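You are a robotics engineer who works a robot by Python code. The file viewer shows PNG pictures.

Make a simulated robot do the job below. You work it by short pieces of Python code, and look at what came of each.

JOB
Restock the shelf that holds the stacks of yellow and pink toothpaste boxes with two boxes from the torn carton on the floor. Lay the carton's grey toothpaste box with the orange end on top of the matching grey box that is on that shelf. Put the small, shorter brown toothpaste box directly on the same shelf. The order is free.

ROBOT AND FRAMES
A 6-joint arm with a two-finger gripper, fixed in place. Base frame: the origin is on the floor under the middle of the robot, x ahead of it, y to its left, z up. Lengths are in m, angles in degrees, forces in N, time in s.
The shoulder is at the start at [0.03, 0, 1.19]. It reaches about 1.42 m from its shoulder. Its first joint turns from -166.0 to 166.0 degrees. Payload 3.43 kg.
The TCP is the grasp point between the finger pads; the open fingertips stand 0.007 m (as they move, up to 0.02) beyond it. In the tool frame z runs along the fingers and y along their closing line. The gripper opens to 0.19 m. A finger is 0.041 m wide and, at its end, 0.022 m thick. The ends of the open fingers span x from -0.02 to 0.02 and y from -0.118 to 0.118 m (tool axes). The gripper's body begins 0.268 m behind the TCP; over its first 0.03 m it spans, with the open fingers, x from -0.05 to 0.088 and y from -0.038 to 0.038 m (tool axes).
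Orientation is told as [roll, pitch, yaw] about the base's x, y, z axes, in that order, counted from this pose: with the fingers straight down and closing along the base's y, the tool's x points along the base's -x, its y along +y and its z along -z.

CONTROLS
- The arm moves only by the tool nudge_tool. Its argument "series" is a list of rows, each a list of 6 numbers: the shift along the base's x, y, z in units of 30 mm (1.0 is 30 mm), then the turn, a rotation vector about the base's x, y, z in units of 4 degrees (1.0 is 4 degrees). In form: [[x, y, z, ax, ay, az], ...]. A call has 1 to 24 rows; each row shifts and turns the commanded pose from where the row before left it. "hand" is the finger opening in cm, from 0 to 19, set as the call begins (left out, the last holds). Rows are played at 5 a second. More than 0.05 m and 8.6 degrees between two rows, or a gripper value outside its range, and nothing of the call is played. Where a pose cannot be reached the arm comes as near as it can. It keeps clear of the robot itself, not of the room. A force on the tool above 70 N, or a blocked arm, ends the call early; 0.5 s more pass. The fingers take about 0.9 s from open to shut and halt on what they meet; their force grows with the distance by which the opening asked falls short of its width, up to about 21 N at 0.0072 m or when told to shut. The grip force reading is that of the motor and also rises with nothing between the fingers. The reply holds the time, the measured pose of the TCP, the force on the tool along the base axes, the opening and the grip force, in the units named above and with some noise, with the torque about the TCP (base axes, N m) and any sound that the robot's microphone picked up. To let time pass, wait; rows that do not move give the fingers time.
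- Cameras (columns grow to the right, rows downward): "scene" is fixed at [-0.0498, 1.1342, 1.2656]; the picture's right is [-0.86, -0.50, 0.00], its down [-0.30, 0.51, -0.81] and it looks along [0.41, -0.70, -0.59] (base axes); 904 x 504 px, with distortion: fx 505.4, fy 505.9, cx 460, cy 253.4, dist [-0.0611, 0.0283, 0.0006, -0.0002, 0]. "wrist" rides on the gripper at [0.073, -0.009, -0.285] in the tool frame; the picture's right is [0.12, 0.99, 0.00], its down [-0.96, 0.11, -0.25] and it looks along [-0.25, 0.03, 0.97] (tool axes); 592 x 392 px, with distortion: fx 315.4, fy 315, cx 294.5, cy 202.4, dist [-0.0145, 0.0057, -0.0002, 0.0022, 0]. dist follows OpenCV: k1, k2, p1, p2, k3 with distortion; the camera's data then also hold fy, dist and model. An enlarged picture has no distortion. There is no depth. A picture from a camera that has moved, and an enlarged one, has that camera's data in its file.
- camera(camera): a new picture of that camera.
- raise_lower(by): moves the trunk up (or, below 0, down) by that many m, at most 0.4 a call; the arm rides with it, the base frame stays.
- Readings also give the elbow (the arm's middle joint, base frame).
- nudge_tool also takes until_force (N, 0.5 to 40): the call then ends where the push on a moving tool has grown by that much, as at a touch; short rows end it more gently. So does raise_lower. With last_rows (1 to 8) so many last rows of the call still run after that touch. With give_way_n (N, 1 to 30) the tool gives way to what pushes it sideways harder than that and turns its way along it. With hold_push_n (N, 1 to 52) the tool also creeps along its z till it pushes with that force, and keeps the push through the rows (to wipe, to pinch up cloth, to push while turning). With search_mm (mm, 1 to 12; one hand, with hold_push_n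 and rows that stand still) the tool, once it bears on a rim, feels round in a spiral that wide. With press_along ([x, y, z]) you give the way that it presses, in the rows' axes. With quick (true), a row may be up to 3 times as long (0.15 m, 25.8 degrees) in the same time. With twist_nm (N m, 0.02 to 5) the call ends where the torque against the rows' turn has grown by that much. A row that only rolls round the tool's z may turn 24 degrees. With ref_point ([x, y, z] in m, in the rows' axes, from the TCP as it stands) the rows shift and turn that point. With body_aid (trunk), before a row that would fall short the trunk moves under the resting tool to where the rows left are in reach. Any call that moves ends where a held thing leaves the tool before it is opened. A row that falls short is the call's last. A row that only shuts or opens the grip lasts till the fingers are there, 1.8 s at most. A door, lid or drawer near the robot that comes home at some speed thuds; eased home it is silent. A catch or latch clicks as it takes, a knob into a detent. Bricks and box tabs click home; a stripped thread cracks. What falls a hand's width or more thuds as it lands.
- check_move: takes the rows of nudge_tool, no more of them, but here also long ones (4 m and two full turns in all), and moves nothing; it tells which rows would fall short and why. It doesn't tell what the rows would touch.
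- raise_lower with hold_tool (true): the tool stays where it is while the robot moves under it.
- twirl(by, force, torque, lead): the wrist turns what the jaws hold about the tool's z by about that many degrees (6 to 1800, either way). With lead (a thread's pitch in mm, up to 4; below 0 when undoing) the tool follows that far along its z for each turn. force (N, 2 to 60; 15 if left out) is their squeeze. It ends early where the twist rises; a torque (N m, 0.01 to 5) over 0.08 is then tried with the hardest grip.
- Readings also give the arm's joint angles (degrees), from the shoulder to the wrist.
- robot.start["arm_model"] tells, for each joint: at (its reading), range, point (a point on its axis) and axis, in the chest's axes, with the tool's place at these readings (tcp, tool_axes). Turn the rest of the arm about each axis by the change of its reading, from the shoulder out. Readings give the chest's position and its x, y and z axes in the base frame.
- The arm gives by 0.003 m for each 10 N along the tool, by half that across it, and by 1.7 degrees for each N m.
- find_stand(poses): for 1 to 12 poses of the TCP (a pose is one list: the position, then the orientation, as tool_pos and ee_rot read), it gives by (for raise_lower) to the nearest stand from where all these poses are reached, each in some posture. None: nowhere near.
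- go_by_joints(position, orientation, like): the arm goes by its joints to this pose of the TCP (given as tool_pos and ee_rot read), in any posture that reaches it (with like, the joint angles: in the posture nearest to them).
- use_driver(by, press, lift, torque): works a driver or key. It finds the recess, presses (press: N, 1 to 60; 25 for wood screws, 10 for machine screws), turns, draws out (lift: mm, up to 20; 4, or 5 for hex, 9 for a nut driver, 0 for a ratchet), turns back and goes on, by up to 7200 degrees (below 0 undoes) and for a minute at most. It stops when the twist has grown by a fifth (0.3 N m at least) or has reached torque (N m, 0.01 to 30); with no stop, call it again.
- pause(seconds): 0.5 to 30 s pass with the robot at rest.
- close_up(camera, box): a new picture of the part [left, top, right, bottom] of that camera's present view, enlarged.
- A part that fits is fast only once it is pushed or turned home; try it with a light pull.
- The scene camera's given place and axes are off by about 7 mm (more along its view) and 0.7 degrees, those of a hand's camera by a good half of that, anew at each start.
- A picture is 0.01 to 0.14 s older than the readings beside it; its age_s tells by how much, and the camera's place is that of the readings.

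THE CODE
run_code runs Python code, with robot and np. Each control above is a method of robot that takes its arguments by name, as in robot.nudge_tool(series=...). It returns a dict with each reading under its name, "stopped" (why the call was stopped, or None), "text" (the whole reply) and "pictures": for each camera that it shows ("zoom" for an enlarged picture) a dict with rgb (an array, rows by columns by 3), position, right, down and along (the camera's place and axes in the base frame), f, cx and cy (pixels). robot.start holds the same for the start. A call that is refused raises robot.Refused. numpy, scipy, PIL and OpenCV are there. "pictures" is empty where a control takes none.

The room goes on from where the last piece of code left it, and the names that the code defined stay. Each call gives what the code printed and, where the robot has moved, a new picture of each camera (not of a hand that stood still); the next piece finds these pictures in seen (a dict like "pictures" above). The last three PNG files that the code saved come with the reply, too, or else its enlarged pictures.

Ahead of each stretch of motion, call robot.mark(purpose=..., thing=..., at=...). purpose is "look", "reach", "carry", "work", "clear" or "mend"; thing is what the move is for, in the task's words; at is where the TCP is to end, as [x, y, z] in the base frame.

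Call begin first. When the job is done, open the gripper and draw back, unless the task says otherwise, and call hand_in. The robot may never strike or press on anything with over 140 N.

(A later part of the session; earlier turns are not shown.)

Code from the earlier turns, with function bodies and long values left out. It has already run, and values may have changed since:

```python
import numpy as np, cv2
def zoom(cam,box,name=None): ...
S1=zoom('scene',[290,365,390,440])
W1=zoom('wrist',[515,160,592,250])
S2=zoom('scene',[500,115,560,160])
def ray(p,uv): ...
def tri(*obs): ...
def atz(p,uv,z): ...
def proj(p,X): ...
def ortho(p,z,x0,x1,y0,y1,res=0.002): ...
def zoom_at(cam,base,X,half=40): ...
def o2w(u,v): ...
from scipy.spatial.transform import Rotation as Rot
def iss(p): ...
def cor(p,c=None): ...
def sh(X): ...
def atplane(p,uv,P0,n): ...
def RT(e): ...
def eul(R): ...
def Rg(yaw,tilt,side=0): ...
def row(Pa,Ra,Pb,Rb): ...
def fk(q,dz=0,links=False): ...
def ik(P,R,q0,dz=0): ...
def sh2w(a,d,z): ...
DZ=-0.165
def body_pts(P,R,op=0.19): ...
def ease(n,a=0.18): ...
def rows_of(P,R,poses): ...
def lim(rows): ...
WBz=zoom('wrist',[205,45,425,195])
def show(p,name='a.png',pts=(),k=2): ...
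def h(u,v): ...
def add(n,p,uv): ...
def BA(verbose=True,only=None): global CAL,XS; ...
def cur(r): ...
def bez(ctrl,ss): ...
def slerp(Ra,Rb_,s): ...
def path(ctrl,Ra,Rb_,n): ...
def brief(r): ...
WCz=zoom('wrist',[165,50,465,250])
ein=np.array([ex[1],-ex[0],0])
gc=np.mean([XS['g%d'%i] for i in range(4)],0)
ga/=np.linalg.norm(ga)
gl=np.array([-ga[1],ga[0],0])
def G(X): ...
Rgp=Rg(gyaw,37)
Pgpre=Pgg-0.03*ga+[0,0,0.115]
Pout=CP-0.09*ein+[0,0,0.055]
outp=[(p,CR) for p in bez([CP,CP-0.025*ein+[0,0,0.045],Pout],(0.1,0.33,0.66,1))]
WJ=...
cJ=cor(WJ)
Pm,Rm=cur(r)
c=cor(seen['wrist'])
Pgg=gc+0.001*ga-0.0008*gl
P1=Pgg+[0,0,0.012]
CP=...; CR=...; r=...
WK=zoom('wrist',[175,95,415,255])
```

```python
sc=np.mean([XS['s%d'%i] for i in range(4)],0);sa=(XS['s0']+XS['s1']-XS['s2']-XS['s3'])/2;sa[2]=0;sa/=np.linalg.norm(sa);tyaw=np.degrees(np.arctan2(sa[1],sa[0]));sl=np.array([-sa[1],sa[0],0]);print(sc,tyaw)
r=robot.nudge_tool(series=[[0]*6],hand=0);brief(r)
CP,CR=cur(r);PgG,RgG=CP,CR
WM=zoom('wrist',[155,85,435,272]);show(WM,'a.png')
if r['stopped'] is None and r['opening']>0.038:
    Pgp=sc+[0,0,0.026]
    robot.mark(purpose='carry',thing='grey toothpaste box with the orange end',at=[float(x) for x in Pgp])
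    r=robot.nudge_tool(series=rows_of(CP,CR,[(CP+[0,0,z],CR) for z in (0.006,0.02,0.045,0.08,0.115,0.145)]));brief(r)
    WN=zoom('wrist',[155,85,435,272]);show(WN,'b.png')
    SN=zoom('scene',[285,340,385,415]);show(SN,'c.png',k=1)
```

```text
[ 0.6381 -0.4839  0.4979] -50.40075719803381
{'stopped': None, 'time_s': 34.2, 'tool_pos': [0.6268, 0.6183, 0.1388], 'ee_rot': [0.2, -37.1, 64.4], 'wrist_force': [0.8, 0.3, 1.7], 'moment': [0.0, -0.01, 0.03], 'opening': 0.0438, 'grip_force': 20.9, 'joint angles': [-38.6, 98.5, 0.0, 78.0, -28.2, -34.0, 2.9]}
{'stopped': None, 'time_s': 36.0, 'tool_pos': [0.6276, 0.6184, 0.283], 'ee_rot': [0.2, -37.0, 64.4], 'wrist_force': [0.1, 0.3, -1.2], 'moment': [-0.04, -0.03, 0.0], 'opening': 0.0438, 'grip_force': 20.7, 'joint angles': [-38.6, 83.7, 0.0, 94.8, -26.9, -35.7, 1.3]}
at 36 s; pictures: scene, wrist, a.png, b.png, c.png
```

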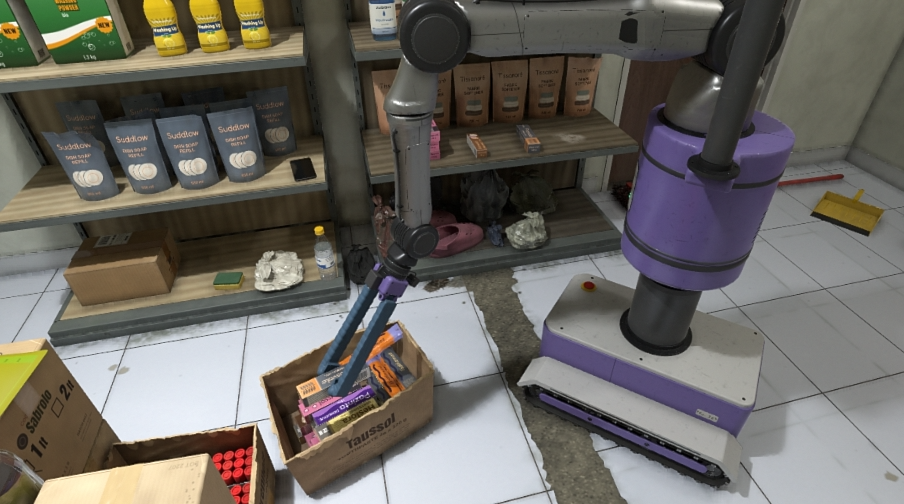

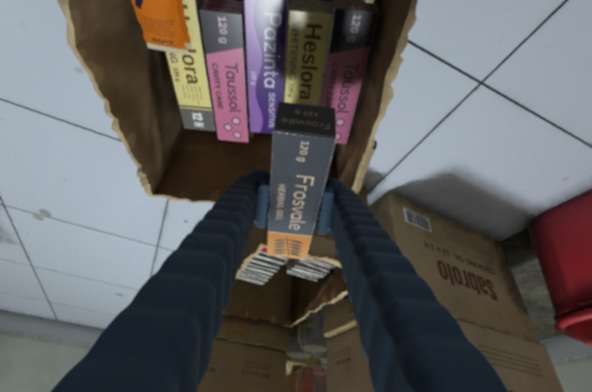

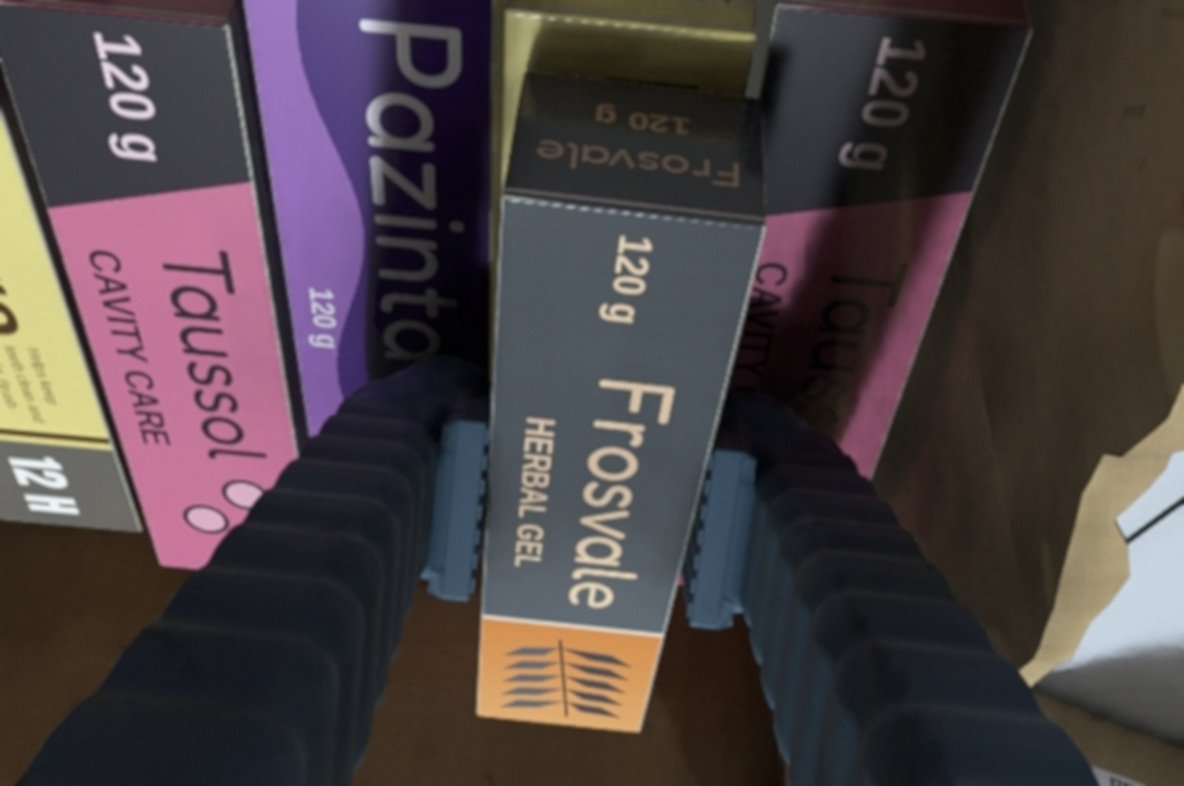

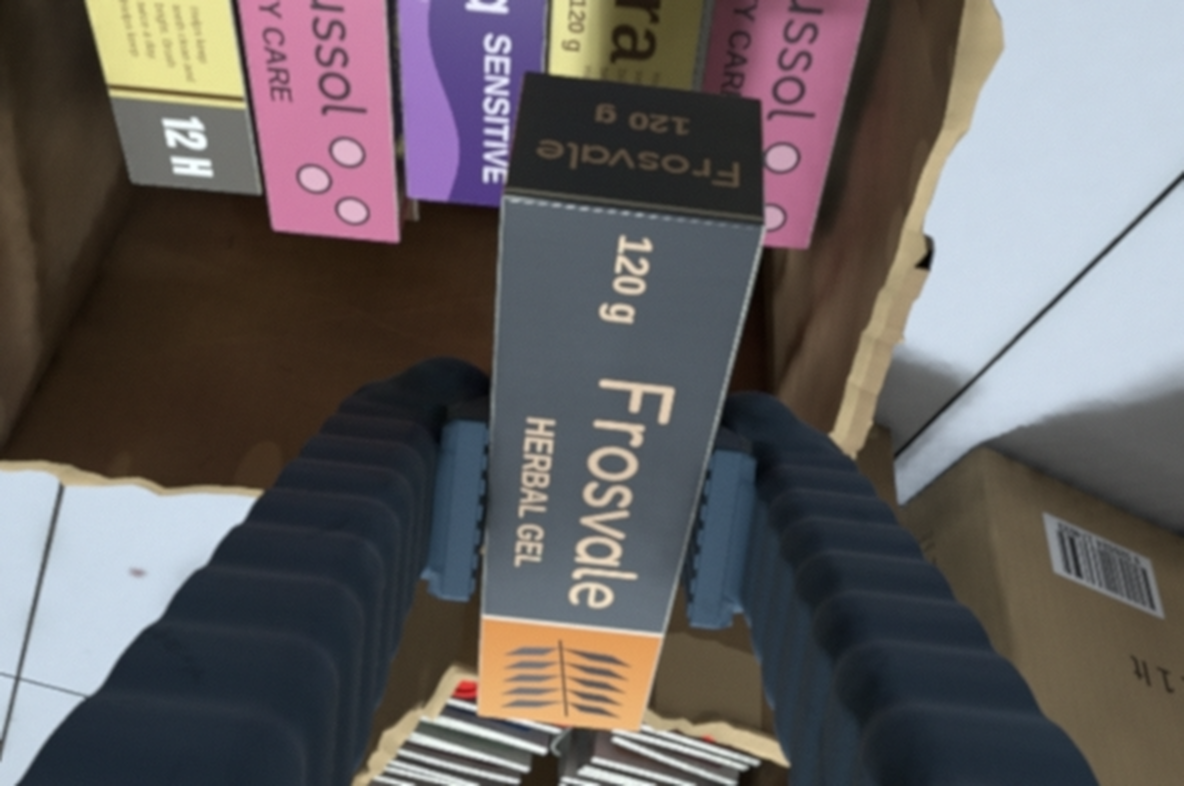

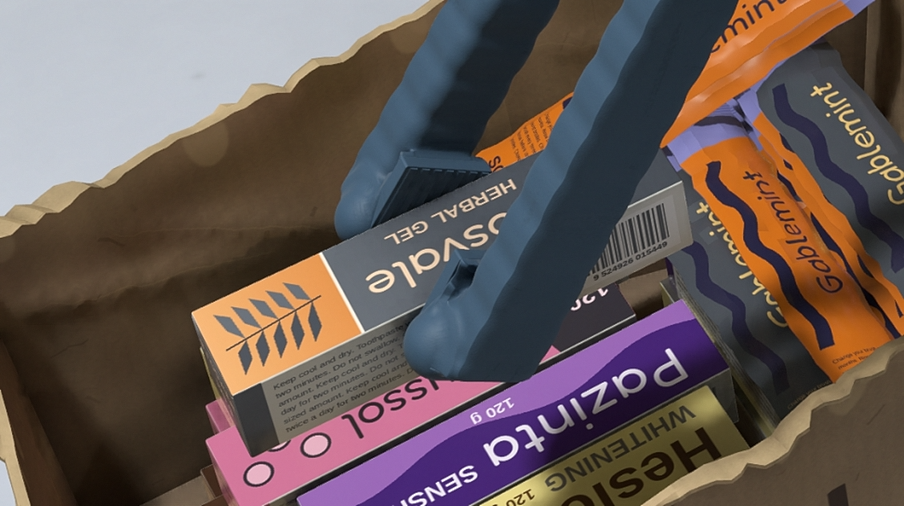

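```python
CP,CR=cur(r)
inh=[atz(cor(WM),h(*uv),0.1485) for uv in [(477,715),(641,731),(503,198),(765,225)]]
print([G(x) for x in inh])
hc=np.mean(inh,0);ha=inh[0]+inh[1]-inh[2]-inh[3];ha/=np.linalg.norm(ha);hyaw=np.degrees(np.arctan2(ha[1],ha[0]));print(G(hc),G(PgG),hyaw)
for a,b in [((192,312),(477,715)),((233,397),(641,731)),((682,181),(765,225)),((693,245),(760,98))]:
    X,e=tri((cor(SN),a),(cor(WN),h(*b)));print(G(X),np.round(e,4))
Rz=Rot.from_euler('z',tyaw-hyaw,degrees=True).as_matrix()
Rt=Rz@RgG;Pgp=sc+[0,0,0.0358]+Rz@(PgG-hc);print(Pgp,eul(Rt))
P3=Pgp+[0,0,0.028]-0.012*sa
ss=ease(34,0.13)
pp=bez([CP,CP+[0.05,-0.10,0.22],np.array([0.74,0.15,0.58]),sh2w(0.50,-0.10,0.58),P3],ss)
ps=[(p,slerp(CR,Rt,(s-0.01)/0.92)) for p,s in zip(pp,ss)]
rw=rows_of(CP,CR,ps);print(lim(rw))
q=np.array(r['joint angles'])
for p,R in ps:
    q,c=ik(p,R,q,DZ);tip=p+R@RgG.T@(ha*0.087);L=fk(q,DZ,True)[2];print(p,sh(p)[:2],'tip',sh(tip)[:2],q.round(0),'wrist',sh(L[5])[1].round(3),'elbow',sh(L[3])[1].round(3))
print(robot.check_move(series=rows_of(CP,CR,ps[1::2]+[(Pgp,Rt)]))['text'])
```

```text
[array([ 0.0871, -0.0193,  0.1485]), array([0.0863, 0.0246, 0.1485]), array([-0.0862, -0.019 ,  0.1485]), array([-0.0869,  0.0243,  0.1485])]
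[0.0001 0.0026 0.1485] [-0.0002  0.0011  0.1388] 64.57821975401957
[ 0.0857 -0.0198  0.2927] [0.0003 0.0003]
[0.0858 0.0238 0.2924] [0. 0.]
[-0.0861  0.0232  0.2925] [0.0006 0.0006]
[-0.086   0.0231  0.2562] [0.0002 0.0002]
[ 0.6368 -0.4847  0.524 ] [  0.2   -37.1   -50.579]
(np.float64(0.0391), np.float64(4.11))
[0.6293 0.6149 0.2904] [ 1.1843 -0.6564] tip [ 1.2667 -0.6843] [-38.  83.   0.  95. -27. -36.   1.] wrist -0.576 elbow -0.583
[0.6328 0.607  0.3052] [ 1.181  -0.6484] tip [ 1.2641 -0.6742] [-38.  82.   0.  97. -26. -36.   1.] wrist -0.574 elbow -0.581
[0.6381 0.5933 0.3266] [ 1.1749 -0.635 ] tip [ 1.2591 -0.6568] [-38.  79.   0. 101. -23. -37.   0.] wrist -0.572 elbow -0.578
[0.6449 0.5719 0.3533] [ 1.1643 -0.6153] tip [ 1.2497 -0.6316] [-37.  76.   0. 105. -19. -38.  -0.] wrist -0.568 elbow -0.573
[0.652  0.5446 0.3804] [ 1.1496 -0.5913] tip [ 1.236  -0.6014] [-36.  74.   0. 109. -15. -40.  -1.] wrist -0.561 elbow -0.565
[0.6581 0.5146 0.4046] [ 1.1323 -0.5659] tip [ 1.2192 -0.5699] [-35.  71.   0. 113. -12. -41.  -1.] wrist -0.554 elbow -0.556
[0.6633 0.4823 0.4261] [ 1.1127 -0.5398] tip [ 1.1997 -0.5375] [-34.  69.   0. 117.  -9. -43.  -1.] wrist -0.546 elbow -0.546
[0.6673 0.4484 0.4451] [ 1.0912 -0.5133] tip [ 1.1778 -0.5048] [-33.  67.   0. 121.  -7. -44.  -1.] wrist -0.537 elbow -0.535
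[0.6703 0.4133 0.462 ] [ 1.068  -0.4867] tip [ 1.1538 -0.472 ] [-31.  65.   0. 124.  -4. -46.  -1.] wrist -0.528 elbow -0.522
[0.6723 0.3773 0.477 ] [ 1.0435 -0.4602] tip [ 1.128  -0.4394] [-30.  64.   0. 127.  -2. -48.  -0.] wrist -0.519 elbow -0.509
[0.6733 0.3405 0.4902] [ 1.0178 -0.4339] tip [ 1.1006 -0.4072] [-28.  62.   0. 130.  -0. -49.   0.] wrist -0.51 elbow -0.496
[0.6733 0.3032 0.502 ] [ 0.991 -0.408] tip [ 1.0717 -0.3753] [-26.  61.   0. 133.   2. -51.   1.] wrist -0.501 elbow -0.481
[0.6725 0.2656 0.5124] [ 0.9634 -0.3823] tip [ 1.0415 -0.344 ] [-24.  60.   0. 135.   3. -53.   2.] wrist -0.492 elbow -0.465
[0.6709 0.2276 0.5216] [ 0.935  -0.3571] tip [ 1.0102 -0.3132] [-22.  59.   0. 138.   5. -54.   2.] wrist -0.483 elbow -0.449
[0.6686 0.1894 0.5296] [ 0.906  -0.3322] tip [ 0.9778 -0.2831] [-20.  59.   0. 140.   6. -55.   3.] wrist -0.473 elbow -0.431
[0.6657 0.1511 0.5367] [ 0.8764 -0.3076] tip [ 0.9445 -0.2535] [-17.  58.   0. 142.   7. -57.   4.] wrist -0.463 elbow -0.413
[0.6621 0.1127 0.5429] [ 0.8464 -0.2834] tip [ 0.9104 -0.2246] [-14.  58.   0. 143.   8. -58.   5.] wrist -0.452 elbow -0.394
[0.6581 0.0742 0.5483] [ 0.8159 -0.2595] tip [ 0.8756 -0.1962] [-12.  57.   0. 145.   9. -59.   6.] wrist -0.441 elbow -0.374
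[0.6536 0.0356 0.5529] [ 0.7851 -0.2359] tip [ 0.8401 -0.1685] [ -9.  57.   0. 146.   9. -59.   6.] wrist -0.429 elbow -0.354
[ 0.6488 -0.003   0.5567] [ 0.754  -0.2125] tip [ 0.804  -0.1413] [ -6.  57.   0. 146.  10. -60.   7.] wrist -0.417 elbow -0.334
[ 0.6438 -0.0416  0.5599] [ 0.7228 -0.1893] tip [ 0.7675 -0.1147] [ -2.  57.   0. 147.  11. -60.   7.] wrist -0.403 elbow -0.314
[ 0.6386 -0.0803  0.5624] [ 0.6914 -0.1661] tip [ 0.7307 -0.0885] [  1.  56.   0. 147.  11. -60.   8.] wrist -0.389 elbow -0.294
[ 0.6334 -0.119   0.5643] [ 0.6599 -0.1429] tip [ 0.6936 -0.0627] [  4.  56.   0. 147.  12. -59.   8.] wrist -0.373 elbow -0.276
[ 0.6283 -0.1577  0.5656] [ 0.6286 -0.1196] tip [ 0.6564 -0.0372] [  8.  56.   0. 147.  12. -59.   8.] wrist -0.357 elbow -0.259
[ 0.6234 -0.1965  0.5663] [ 0.5973 -0.0961] tip [ 0.6192 -0.0119] [ 11.  55.   0. 146.  13. -57.   8.] wrist -0.338 elbow -0.245
[ 0.6191 -0.2354  0.5664] [ 0.5664 -0.0722] tip [0.5822 0.0133] [ 14.  55.   0. 145.  14. -56.   8.] wrist -0.318 elbow -0.232
[ 0.6154 -0.2743  0.5659] [ 0.5359 -0.0478] tip [0.5455 0.0387] [ 17.  54.   0. 143.  15. -54.   8.] wrist -0.296 elbow -0.22
[ 0.6129 -0.3133  0.5648] [ 0.5061 -0.0225] tip [0.5095 0.0645] [ 20.  54.   0. 141.  16. -51.   7.] wrist -0.273 elbow -0.211
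[ 0.6119 -0.3523  0.563 ] [0.4774 0.004 ] tip [0.4746 0.0909] [ 23.  54.   0. 138.  18. -49.   7.] wrist -0.246 elbow -0.203
[ 0.6131 -0.3913  0.5605] [0.4503 0.032 ] tip [0.4412 0.1185] [ 25.  54.   0. 135.  21. -45.   6.] wrist -0.217 elbow -0.195
[ 0.6169 -0.4258  0.5576] [0.4281 0.0587] tip [0.4185 0.1452] [ 29.  54.   0. 132.  19. -43.   4.] wrist -0.19 elbow -0.186
[ 0.6219 -0.4512  0.555 ] [0.4133 0.0799] tip [0.4037 0.1664] [ 31.  55.   0. 130.  18. -41.   3.] wrist -0.169 elbow -0.179
[ 0.6265 -0.4676  0.553 ] [0.4047 0.0947] tip [0.3951 0.1811] [ 32.  55.   0. 128.  17. -40.   2.] wrist -0.154 elbow -0.175
[ 0.6291 -0.4755  0.552 ] [0.4009 0.102 ] tip [0.3913 0.1885] [ 33.  55.   0. 127.  17. -39.   1.] wrist -0.147 elbow -0.174
would fall short: row 11 (row 11: joint 3 at its end (1 is at the shoulder); short by 0.03 m and 3.0 degrees; another posture of the arm reaches the last pose; with body_aid the robot looks for a place from which the rows are in reach)
at 36 s; pictures: scene, wrist
```

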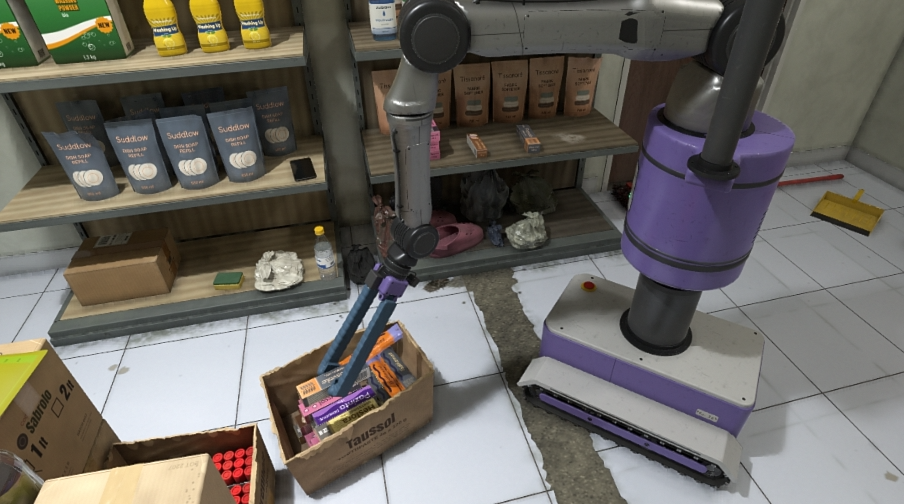

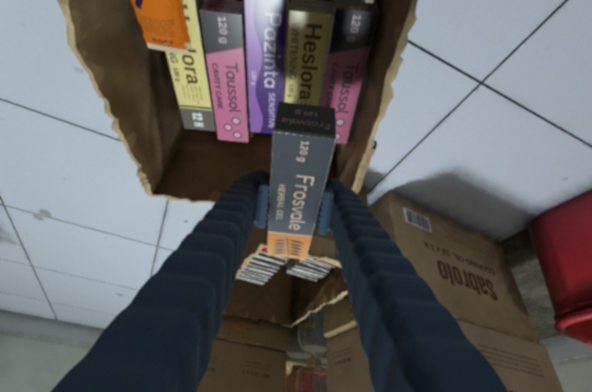

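```python
P3=sh2w(0.455,0.04,0.562)
ss=ease(24,0.11)
pp=bez([CP,CP+[0.06,-0.14,0.18],np.array([0.79,0.15,0.56]),sh2w(0.60,-0.075,0.57),P3],ss)
ps=[(p,slerp(CR,Rt,(s-0.01)/0.98)) for p,s in zip(pp,ss)]
rw=rows_of(CP,CR,ps);print(lim(rw))
q=np.array(r['joint angles']);ok=lim(rw)[0]<0.05
for p,R in ps:
    q,c=ik(p,R,q,DZ);tip=sh(p+R@RgG.T@(ha*0.087));print(p,sh(p)[:2],'tip',tip[:2],q.round(0))
    if tip[1]>-0.04 and p[2]<0.545: ok=False
    if tip[1]>0.02 and tip[0]>0.68: ok=False
ck=robot.check_move(series=rw)['text'];print(ck,ok)
if ok and ck.startswith('every'):
    robot.mark(purpose='carry',thing='grey toothpaste box with the orange end',at=[float(x) for x in Pgp])
    r=robot.nudge_tool(series=rw);brief(r);print(P3)
    WO=zoom('wrist',[155,85,435,272]);show(WO,'a.png',[XS['s%d'%i] for i in range(7)])
    SO=zoom('scene',[460,95,580,165]);show(SO,'b.png',k=1)
```

```text
(np.float64(0.05), np.float64(5.35))
[0.6313 0.6096 0.2939] [ 1.1819 -0.6513] tip [ 1.2645 -0.6786] [-38.  83.   0.  96. -27. -36.   1.]
[0.64   0.5878 0.3176] [ 1.1723 -0.6298] tip [ 1.2564 -0.6519] [-37.  80.   0. 100. -23. -37.   0.]
[0.653  0.5519 0.3499] [ 1.1555 -0.5955] tip [ 1.2413 -0.6097] [-36.  77.   0. 106. -19. -39.  -1.]
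[0.6652 0.5128 0.3787] [ 1.1359 -0.5596] tip [ 1.2227 -0.5657] [-34.  74.   0. 110. -14. -41.  -1.]
[0.6762 0.4713 0.4043] [ 1.1138 -0.5228] tip [ 1.2008 -0.5207] [-32.  71.   0. 115. -11. -43.  -2.]
[0.6858 0.4278 0.4271] [ 1.0892 -0.4857] tip [ 1.1756 -0.4755] [-30.  69.   0. 119.  -8. -45.  -1.]
[0.6937 0.3828 0.4475] [ 1.0624 -0.4487] tip [ 1.1475 -0.4305] [-28.  67.   0. 122.  -5. -46.  -1.]
[0.6999 0.3366 0.4656] [ 1.0335 -0.4121] tip [ 1.1165 -0.3861] [-26.  65.   0. 126.  -2. -48.  -0.]
[0.7043 0.2895 0.4817] [ 1.0027 -0.3762] tip [ 1.0829 -0.3425] [-23.  63.   0. 129.   0. -49.   0.]
[0.7068 0.2416 0.496 ] [ 0.9701 -0.341 ] tip [ 1.0468 -0.3   ] [-21.  62.   0. 131.   2. -50.   1.]
[0.7076 0.1932 0.5086] [ 0.9358 -0.3068] tip [ 1.0084 -0.2588] [-18.  61.   0. 134.   4. -51.   2.]
[0.7066 0.1444 0.5196] [ 0.9001 -0.2735] tip [ 0.9679 -0.219 ] [-15.  59.   0. 136.   6. -52.   3.]
[0.704  0.0954 0.5292] [ 0.8631 -0.2413] tip [ 0.9255 -0.1807] [-12.  58.   0. 138.   7. -53.   4.]
[0.6998 0.0462 0.5375] [ 0.8249 -0.2102] tip [ 0.8813 -0.144 ] [ -8.  58.   0. 139.   9. -54.   5.]
[ 0.6941 -0.003   0.5445] [ 0.7856 -0.18  ] tip [ 0.8356 -0.1089] [ -5.  57.   0. 140.  10. -54.   5.]
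[ 0.6871 -0.0521  0.5504] [ 0.7453 -0.1509] tip [ 0.7885 -0.0753] [ -1.  56.   0. 141.  12. -54.   6.]
[ 0.6788 -0.1012  0.5551] [ 0.7043 -0.1226] tip [ 0.7403 -0.0434] [  2.  56.   0. 141.  13. -54.   6.]
[ 0.6696 -0.1503  0.5588] [ 0.6627 -0.0952] tip [ 0.6911 -0.0129] [  6.  55.   0. 141.  14. -53.   7.]
[ 0.6596 -0.1992  0.5615] [ 0.6205 -0.0683] tip [0.6411 0.0162] [ 10.  55.   0. 141.  15. -52.   7.]
[ 0.6491 -0.2481  0.5632] [ 0.5781 -0.0418] tip [0.5908 0.0442] [ 14.  54.   0. 140.  17. -51.   7.]
[ 0.6386 -0.297   0.5638] [ 0.5357 -0.0153] tip [0.5403 0.0716] [ 17.  54.   0. 138.  19. -49.   7.]
[ 0.629  -0.3461  0.5635] [0.4938 0.0119] tip [0.4902 0.0989] [ 21.  54.   0. 136.  21. -46.   6.]
[ 0.6239 -0.3791  0.5626] [0.4665 0.0312] tip [0.4575 0.1177] [ 23.  54.   0. 134.  23. -45.   5.]
[ 0.6222 -0.3935  0.562 ] [0.455 0.04 ] tip [0.4454 0.1265] [ 25.  54.   0. 134.  22. -44.   5.]
every row is in reach False
at 36 s; pictures: scene, wrist
```

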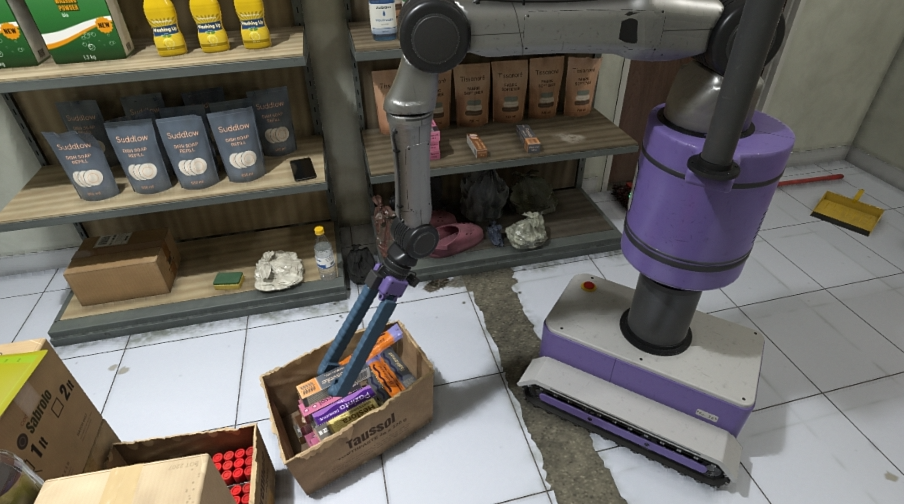

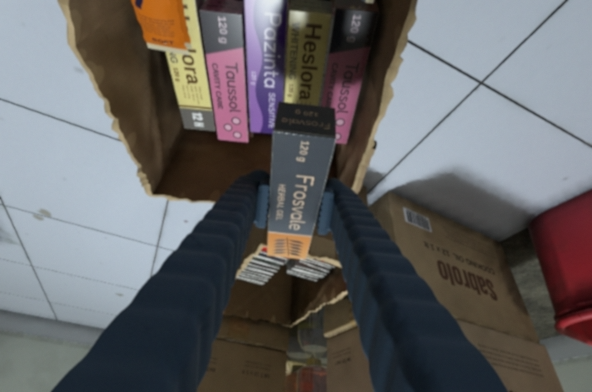

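```python
ctrl=[CP,CP+[0.06,-0.14,0.18],np.array([0.79,0.15,0.56]),sh2w(0.60,-0.075,0.57),sh2w(0.455,0.04,0.562)]
ss=ease(24,0.125)*0.965
pp=bez(ctrl,ss)
ps=[(p,slerp(CR,Rt,(s-0.01)/0.98)) for p,s in zip(pp,ss)]
rw=rows_of(CP,CR,ps);print(lim(rw))
robot.mark(purpose='carry',thing='grey toothpaste box with the orange end',at=[float(x) for x in Pgp])
r=robot.nudge_tool(series=rw);brief(r);print(ps[-1][0],eul(ps[-1][1]))
WO=zoom('wrist',[155,85,435,272]);show(WO,'a.png',[XS['s%d'%i] for i in range(7)])
SO=zoom('scene',[460,95,580,165]);show(SO,'b.png',k=1)
```

```text
(np.float64(0.049), np.float64(5.24))
{'stopped': None, 'time_s': 41.3, 'tool_pos': [0.628, -0.3562, 0.5656], 'ee_rot': [-0.1, -37.1, -47.5], 'wrist_force': [0.4, 0.1, -1.0], 'moment': [0.01, 0.07, -0.01], 'opening': 0.0438, 'grip_force': 21.0, 'joint angles': [21.8, 53.5, 0.0, 135.6, 21.6, -45.5, 5.4]}
[ 0.6274 -0.3555  0.5633] [  0.1968 -37.0983 -47.6439]
at 41 s; pictures: scene, wrist, a.png, b.png
```

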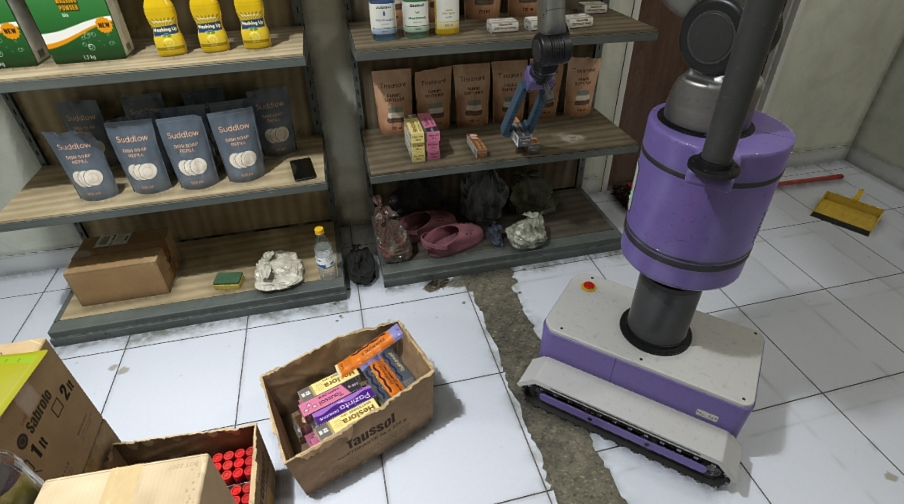

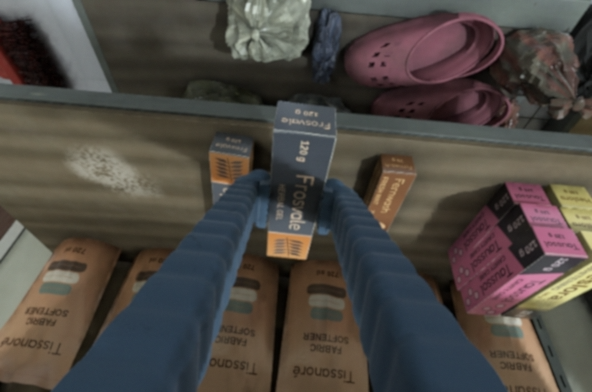

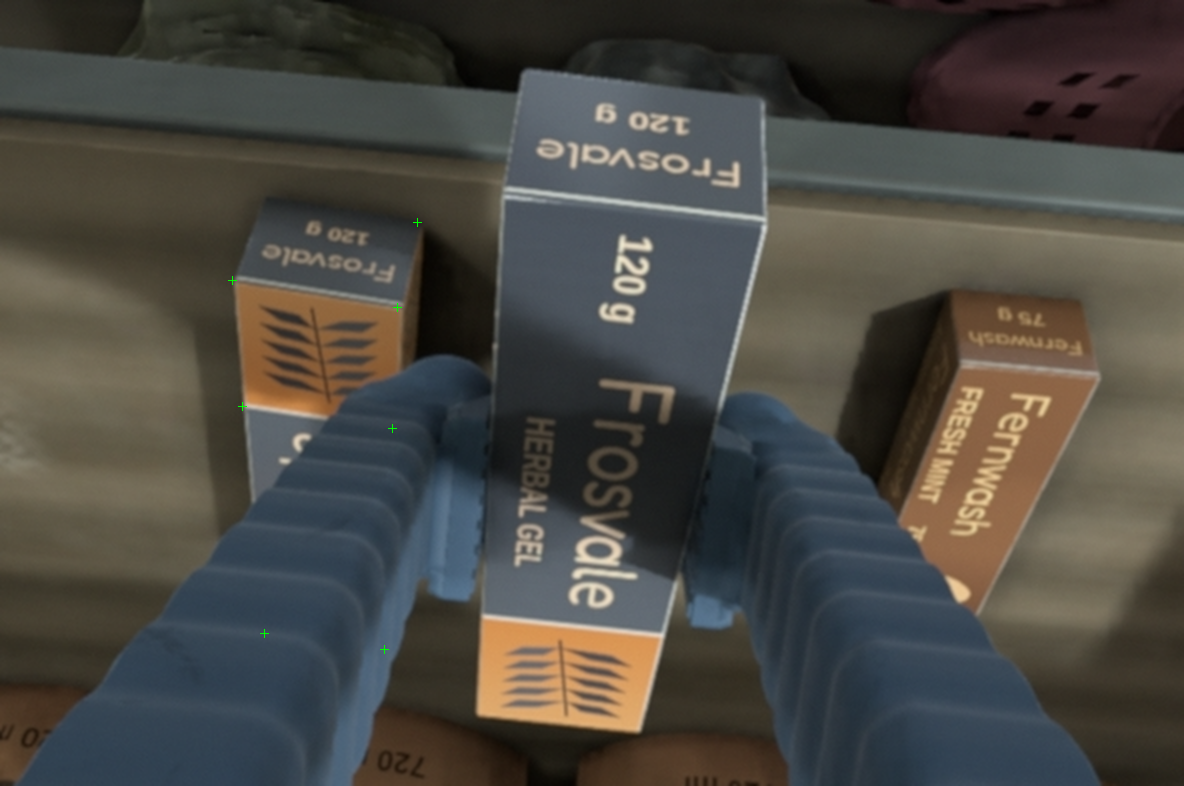

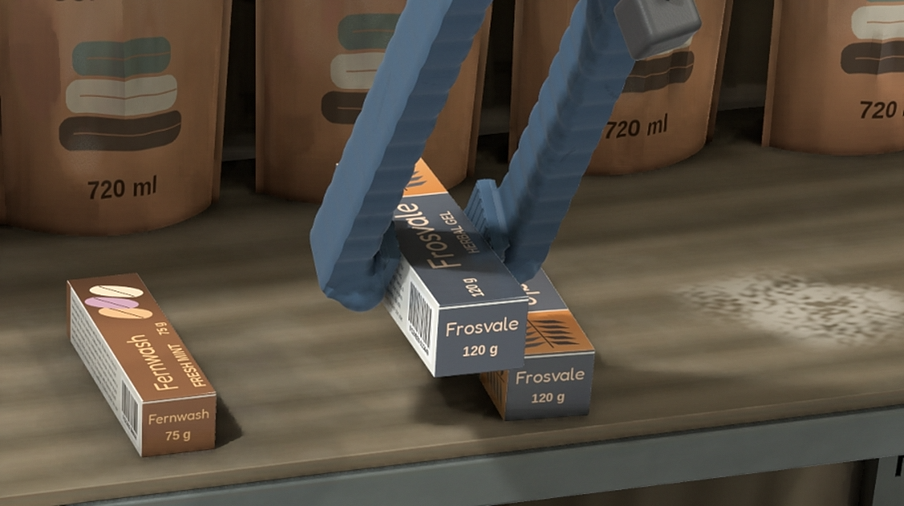

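```python
CPc,CRc=ps[-1]
Pgp=Pgp+0.0007*sl;P4=Pgp+[0,0,0.010]
robot.mark(purpose='carry',thing='grey toothpaste box with the orange end',at=[float(x) for x in Pgp])
ps=path([CPc,P4+[0,0,0.022],P4],CRc,Rt,8)
r=robot.nudge_tool(series=rows_of(CPc,CRc,ps));brief(r);print(P4,eul(Rt))
WP=zoom('wrist',[215,55,395,175]);show(WP,'a.png',[XS['s%d'%i] for i in range(7)])
SP=zoom('scene',[495,108,565,158]);show(SP,'b.png',k=1)
```

```text
{'stopped': None, 'time_s': 43.4, 'tool_pos': [0.6394, -0.4838, 0.5347], 'ee_rot': [0.1, -37.2, -50.4], 'wrist_force': [0.1, 0.0, -1.7], 'moment': [-0.03, 0.0, 0.0], 'opening': 0.0438, 'grip_force': 20.4, 'joint angles': [32.9, 57.2, 0.0, 124.7, 16.9, -39.1, 0.9]}
[ 0.6373 -0.4843  0.534 ] [  0.2   -37.1   -50.579]
at 43 s; pictures: scene, wrist, a.png, b.png
```

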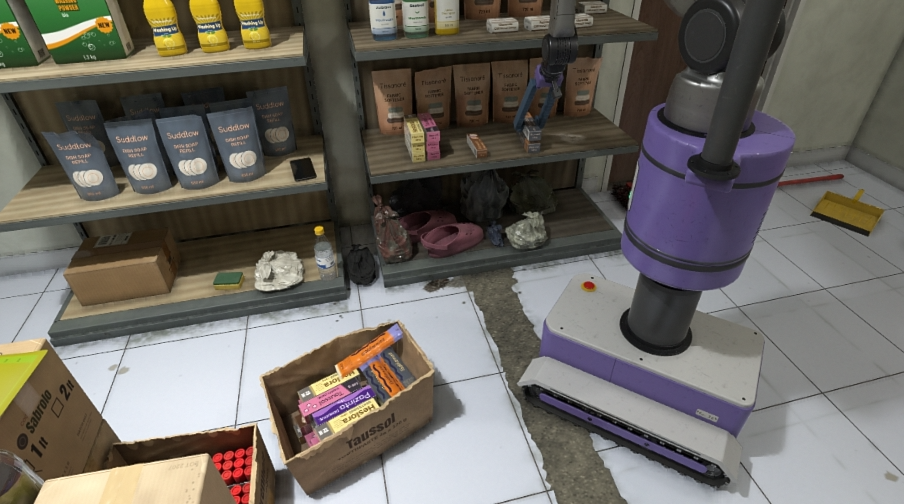

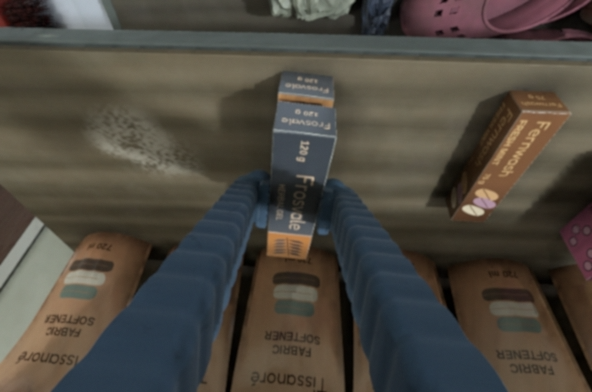

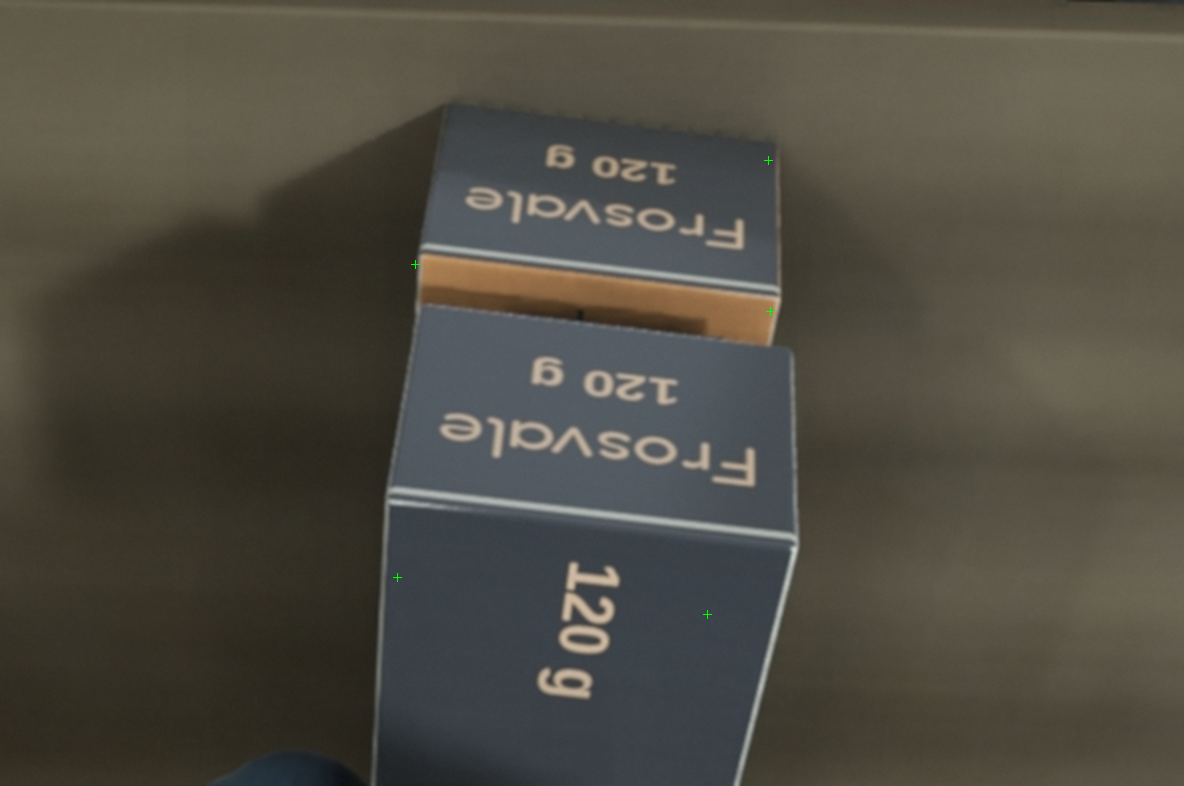

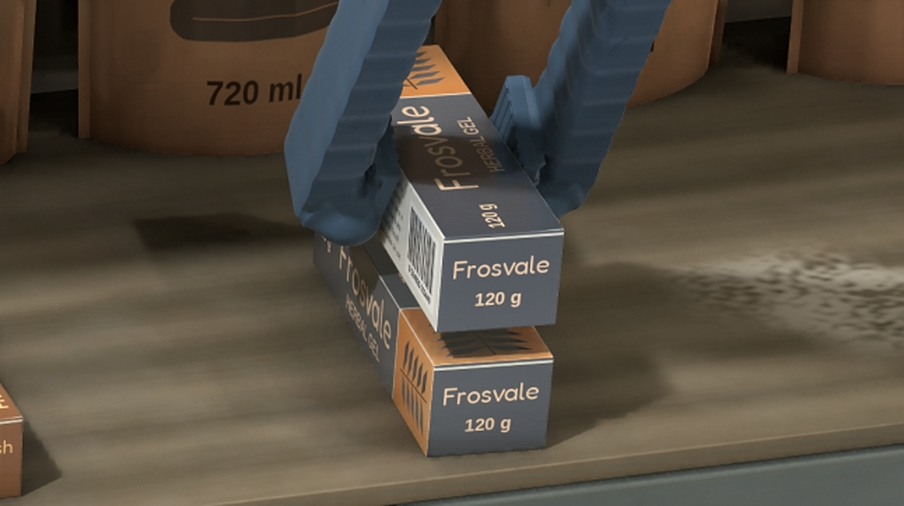

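```python
def T(X): d=X-sc;return np.array([d@sa,d@sl,X[2]])
o={}
for n,a,b in [('lowL',(433,366),(780,298)),('lowR',(553,358),(420,254)),('upL',(444,238),(797,548)),('upR',(564,229),(388,501)),('upLb',(438,331),(792,349)),('upRb',(557,323),(422,303))]:
    X,e=tri((cor(SP),a),(cor(WP),h(*b)));o[n]=T(X);print(n,o[n],np.round(e,4))
off=(o['upL']+o['upR']-o['lowL']-o['lowR'])/2;print(off)
print('far corner',T(atz(cor(SP),(438,45),o['upR'][2])),T(atz(cor(S2),(429,108),o['lowR'][2])))
assert np.abs(off[:2]).max()<0.005
d=-off[0]*sa-off[1]*sl
rw=[list(map(float,(d/2+[0,0,-0.003])/0.03))+[0,0,0]]*2+[[0,0,-0.05,0,0,0]]*5
r=robot.nudge_tool(series=rw,until_force=2.5);brief(r)
WQ=zoom('wrist',[215,55,395,175]);show(WQ,'a.png')
SQ=zoom('scene',[495,108,565,158]);show(SQ,'b.png',k=1)
```

```text
lowL [-0.0877  0.0226  0.4988] [0.0005 0.0005]
lowR [-0.0882 -0.0206  0.4992] [0.0002 0.0002]
upL [-0.0908  0.0236  0.5479] [0.0005 0.0005]
upR [-0.0918 -0.0188  0.5491] [0.0002 0.0002]
upLb [-0.0912  0.0231  0.5137] [0.0003 0.0003]
upRb [-0.092  -0.0193  0.5143] [0.0001 0.0001]
[-0.0033  0.0014  0.0496]
far corner [ 0.0798 -0.0189  0.5491] [ 0.0829 -0.0209  0.4992]
{'stopped': "stopped in row 7: the force on the tool changed by as much as was asked; the commanded pose now lies on the row's line, as far along as the tool got", 'time_s': 45.6, 'tool_pos': [0.6397, -0.4887, 0.5222], 'ee_rot': [0.1, -37.1, -50.4], 'wrist_force': [-0.1, -0.5, 0.1], 'moment': [0.09, 0.05, 0.03], 'opening': 0.0438, 'grip_force': 20.2, 'joint angles': [33.2, 58.6, 0.0, 123.7, 16.4, -39.5, 1.1]}
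at 46 s; pictures: scene, wrist, a.png, b.png
```

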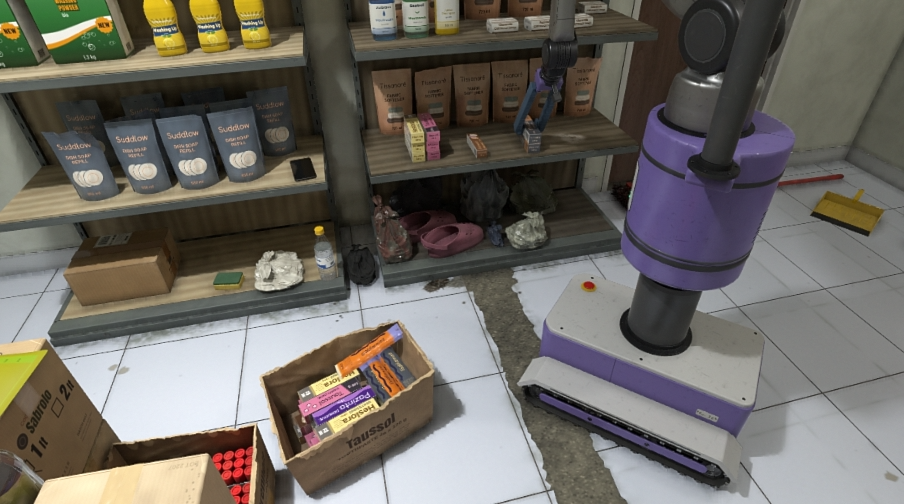

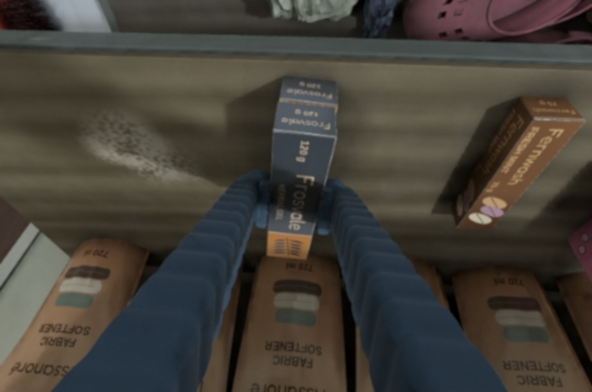

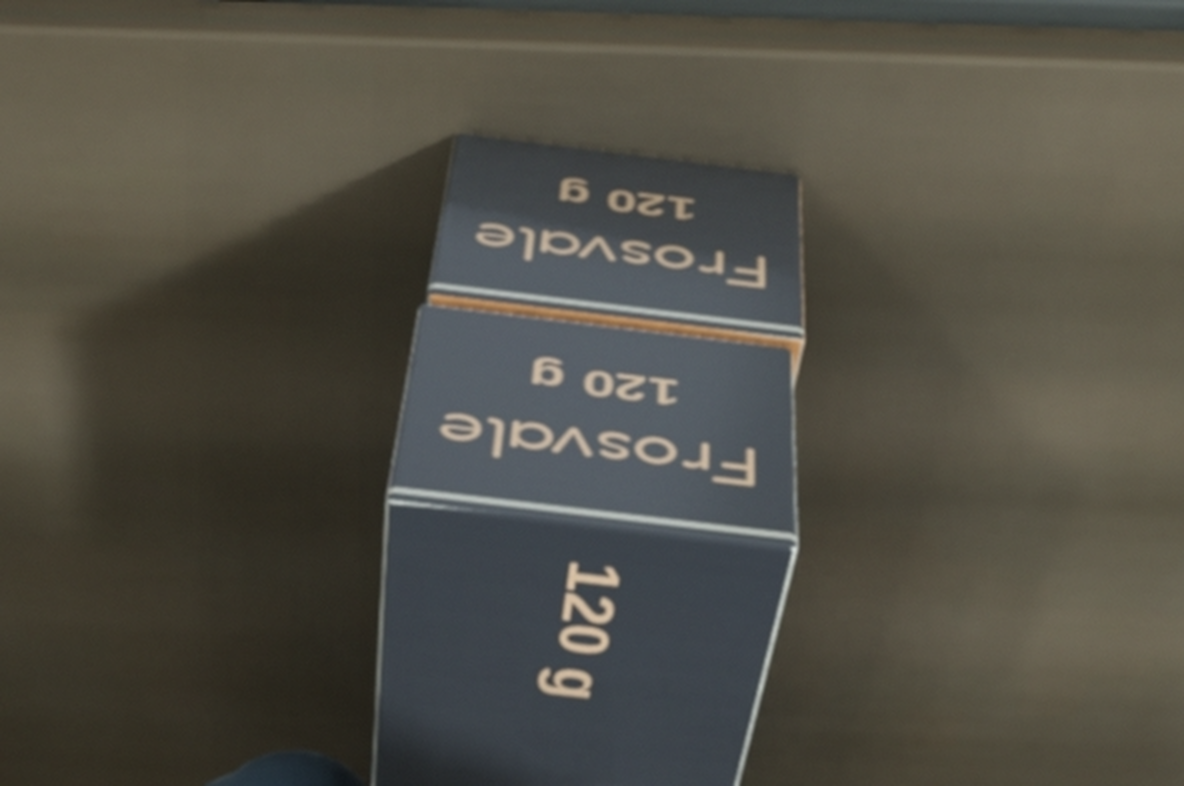

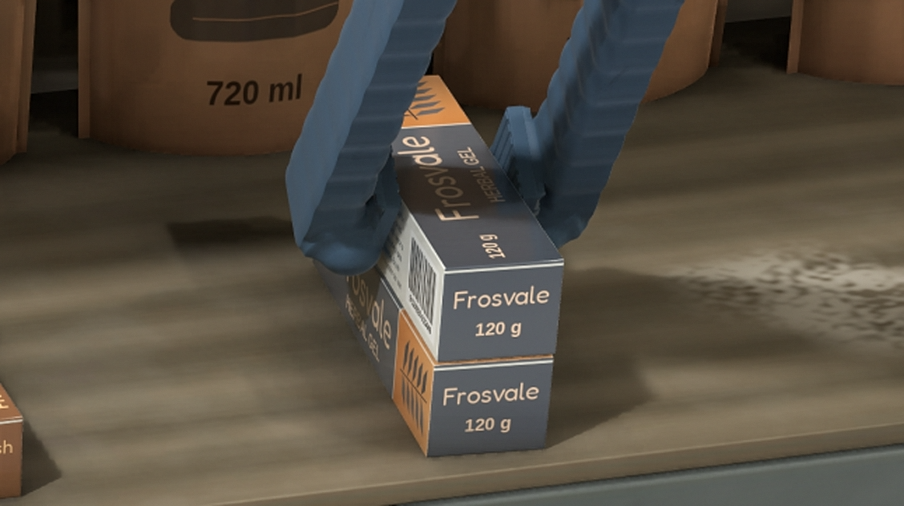

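```python
CP,CR=cur(r)
Pe=CP-0.20*sa+0.02*sl+[0,0,0.10];Re=Rg(tyaw,22)
ss=ease(10);pp=bez([CP,CP-0.05*sa+[0,0,0.06],CP-0.12*sa+[0,0,0.09],Pe],ss)
ps=[(p,slerp(CR,Re,(s-0.3)/0.7)) for p,s in zip(pp,ss)]
rw=[[0]*6]+rows_of(CP,CR,ps);print(lim(rw))
dm=[max(sh(b)[1] for b in body_pts(p,R)[4:] if b[2]>0.81) for p,R in ps];print(np.round(dm,3))
ck=robot.check_move(series=rw)['text'];print(ck)
if ck.startswith('every') and max(dm)<-0.02:
    robot.mark(purpose='clear',thing='grey toothpaste box with the orange end',at=[float(x) for x in Pe])
    r=robot.nudge_tool(series=rw,hand=9);print(r['text'])
    show(zoom('scene',[380,70,640,200]),'a.png',k=1)
    show(zoom('scene',[280,310,440,460]),'b.png',k=1)
```

```text
(np.float64(0.0268), np.float64(2.5))
[-0.032 -0.049 -0.032 -0.046 -0.059 -0.072 -0.085 -0.098 -0.111 -0.116]
every row is in reach
time_s: 48.8
tool_pos: [0.5279, -0.321, 0.6221]
ee_rot: [-0.4, -22.3, -50.2]
wrist_force: [-0.6, 0.4, -0.2]
moment: [0.07, 0.04, -0.02]
opening: 0.0897
grip_force: 0.1
joint angles: [26.5, 39.7, 0.0, 140.1, 24.7, -22.1, -0.9]
elbow: [0.3863, -0.1786, 1.4361]
joints allow a turn about the tool's z of: [170.0, -170.0]
trunk travel left (down, up): [-0.004, 0.436]
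chest position: [0.001, 0.0005, 1.0251]
chest axes: [[1.0, 0.0, -0.0008], [0.0, 1.0, 0.0001], [0.0008, -0.0001, 1.0]]
at 49 s; pictures: scene, wrist, a.png, b.png
```

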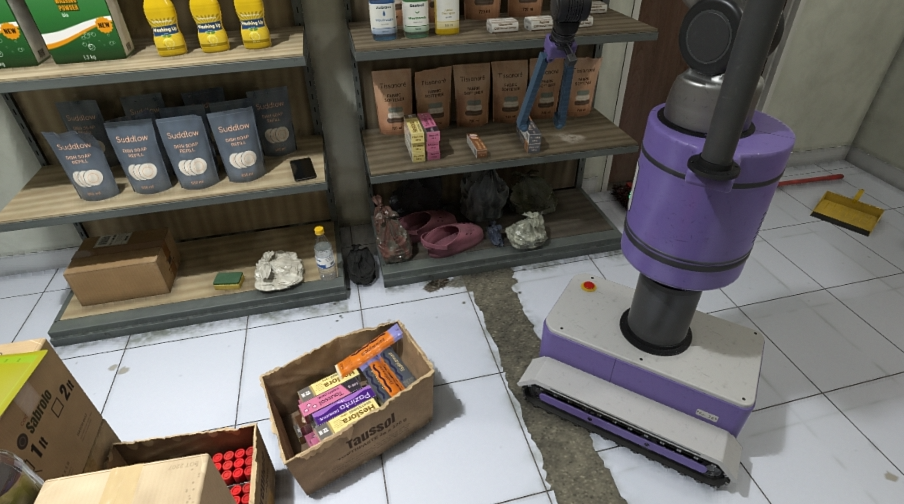

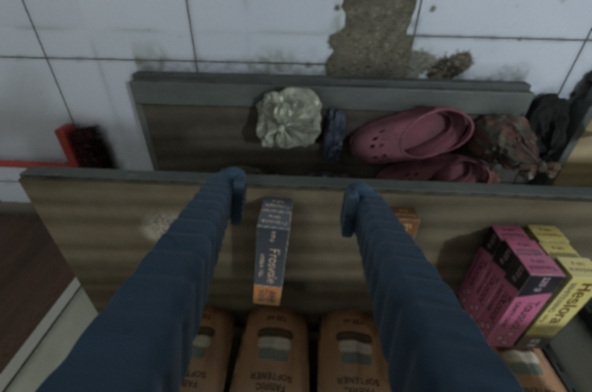

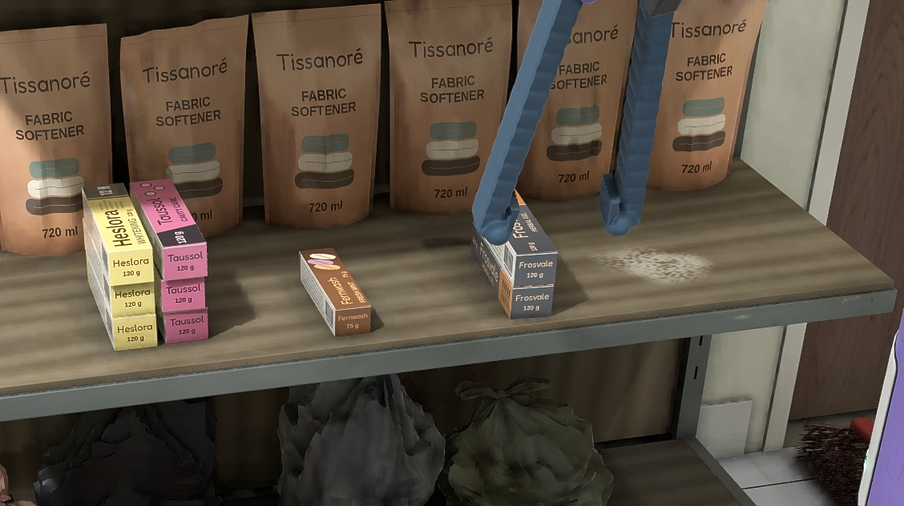

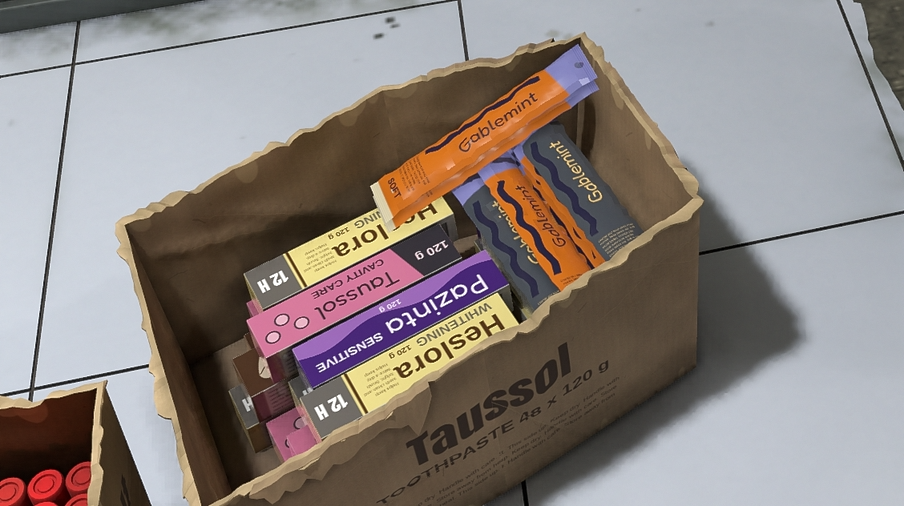

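Request:
hand_in()

```text
Handed in.
```

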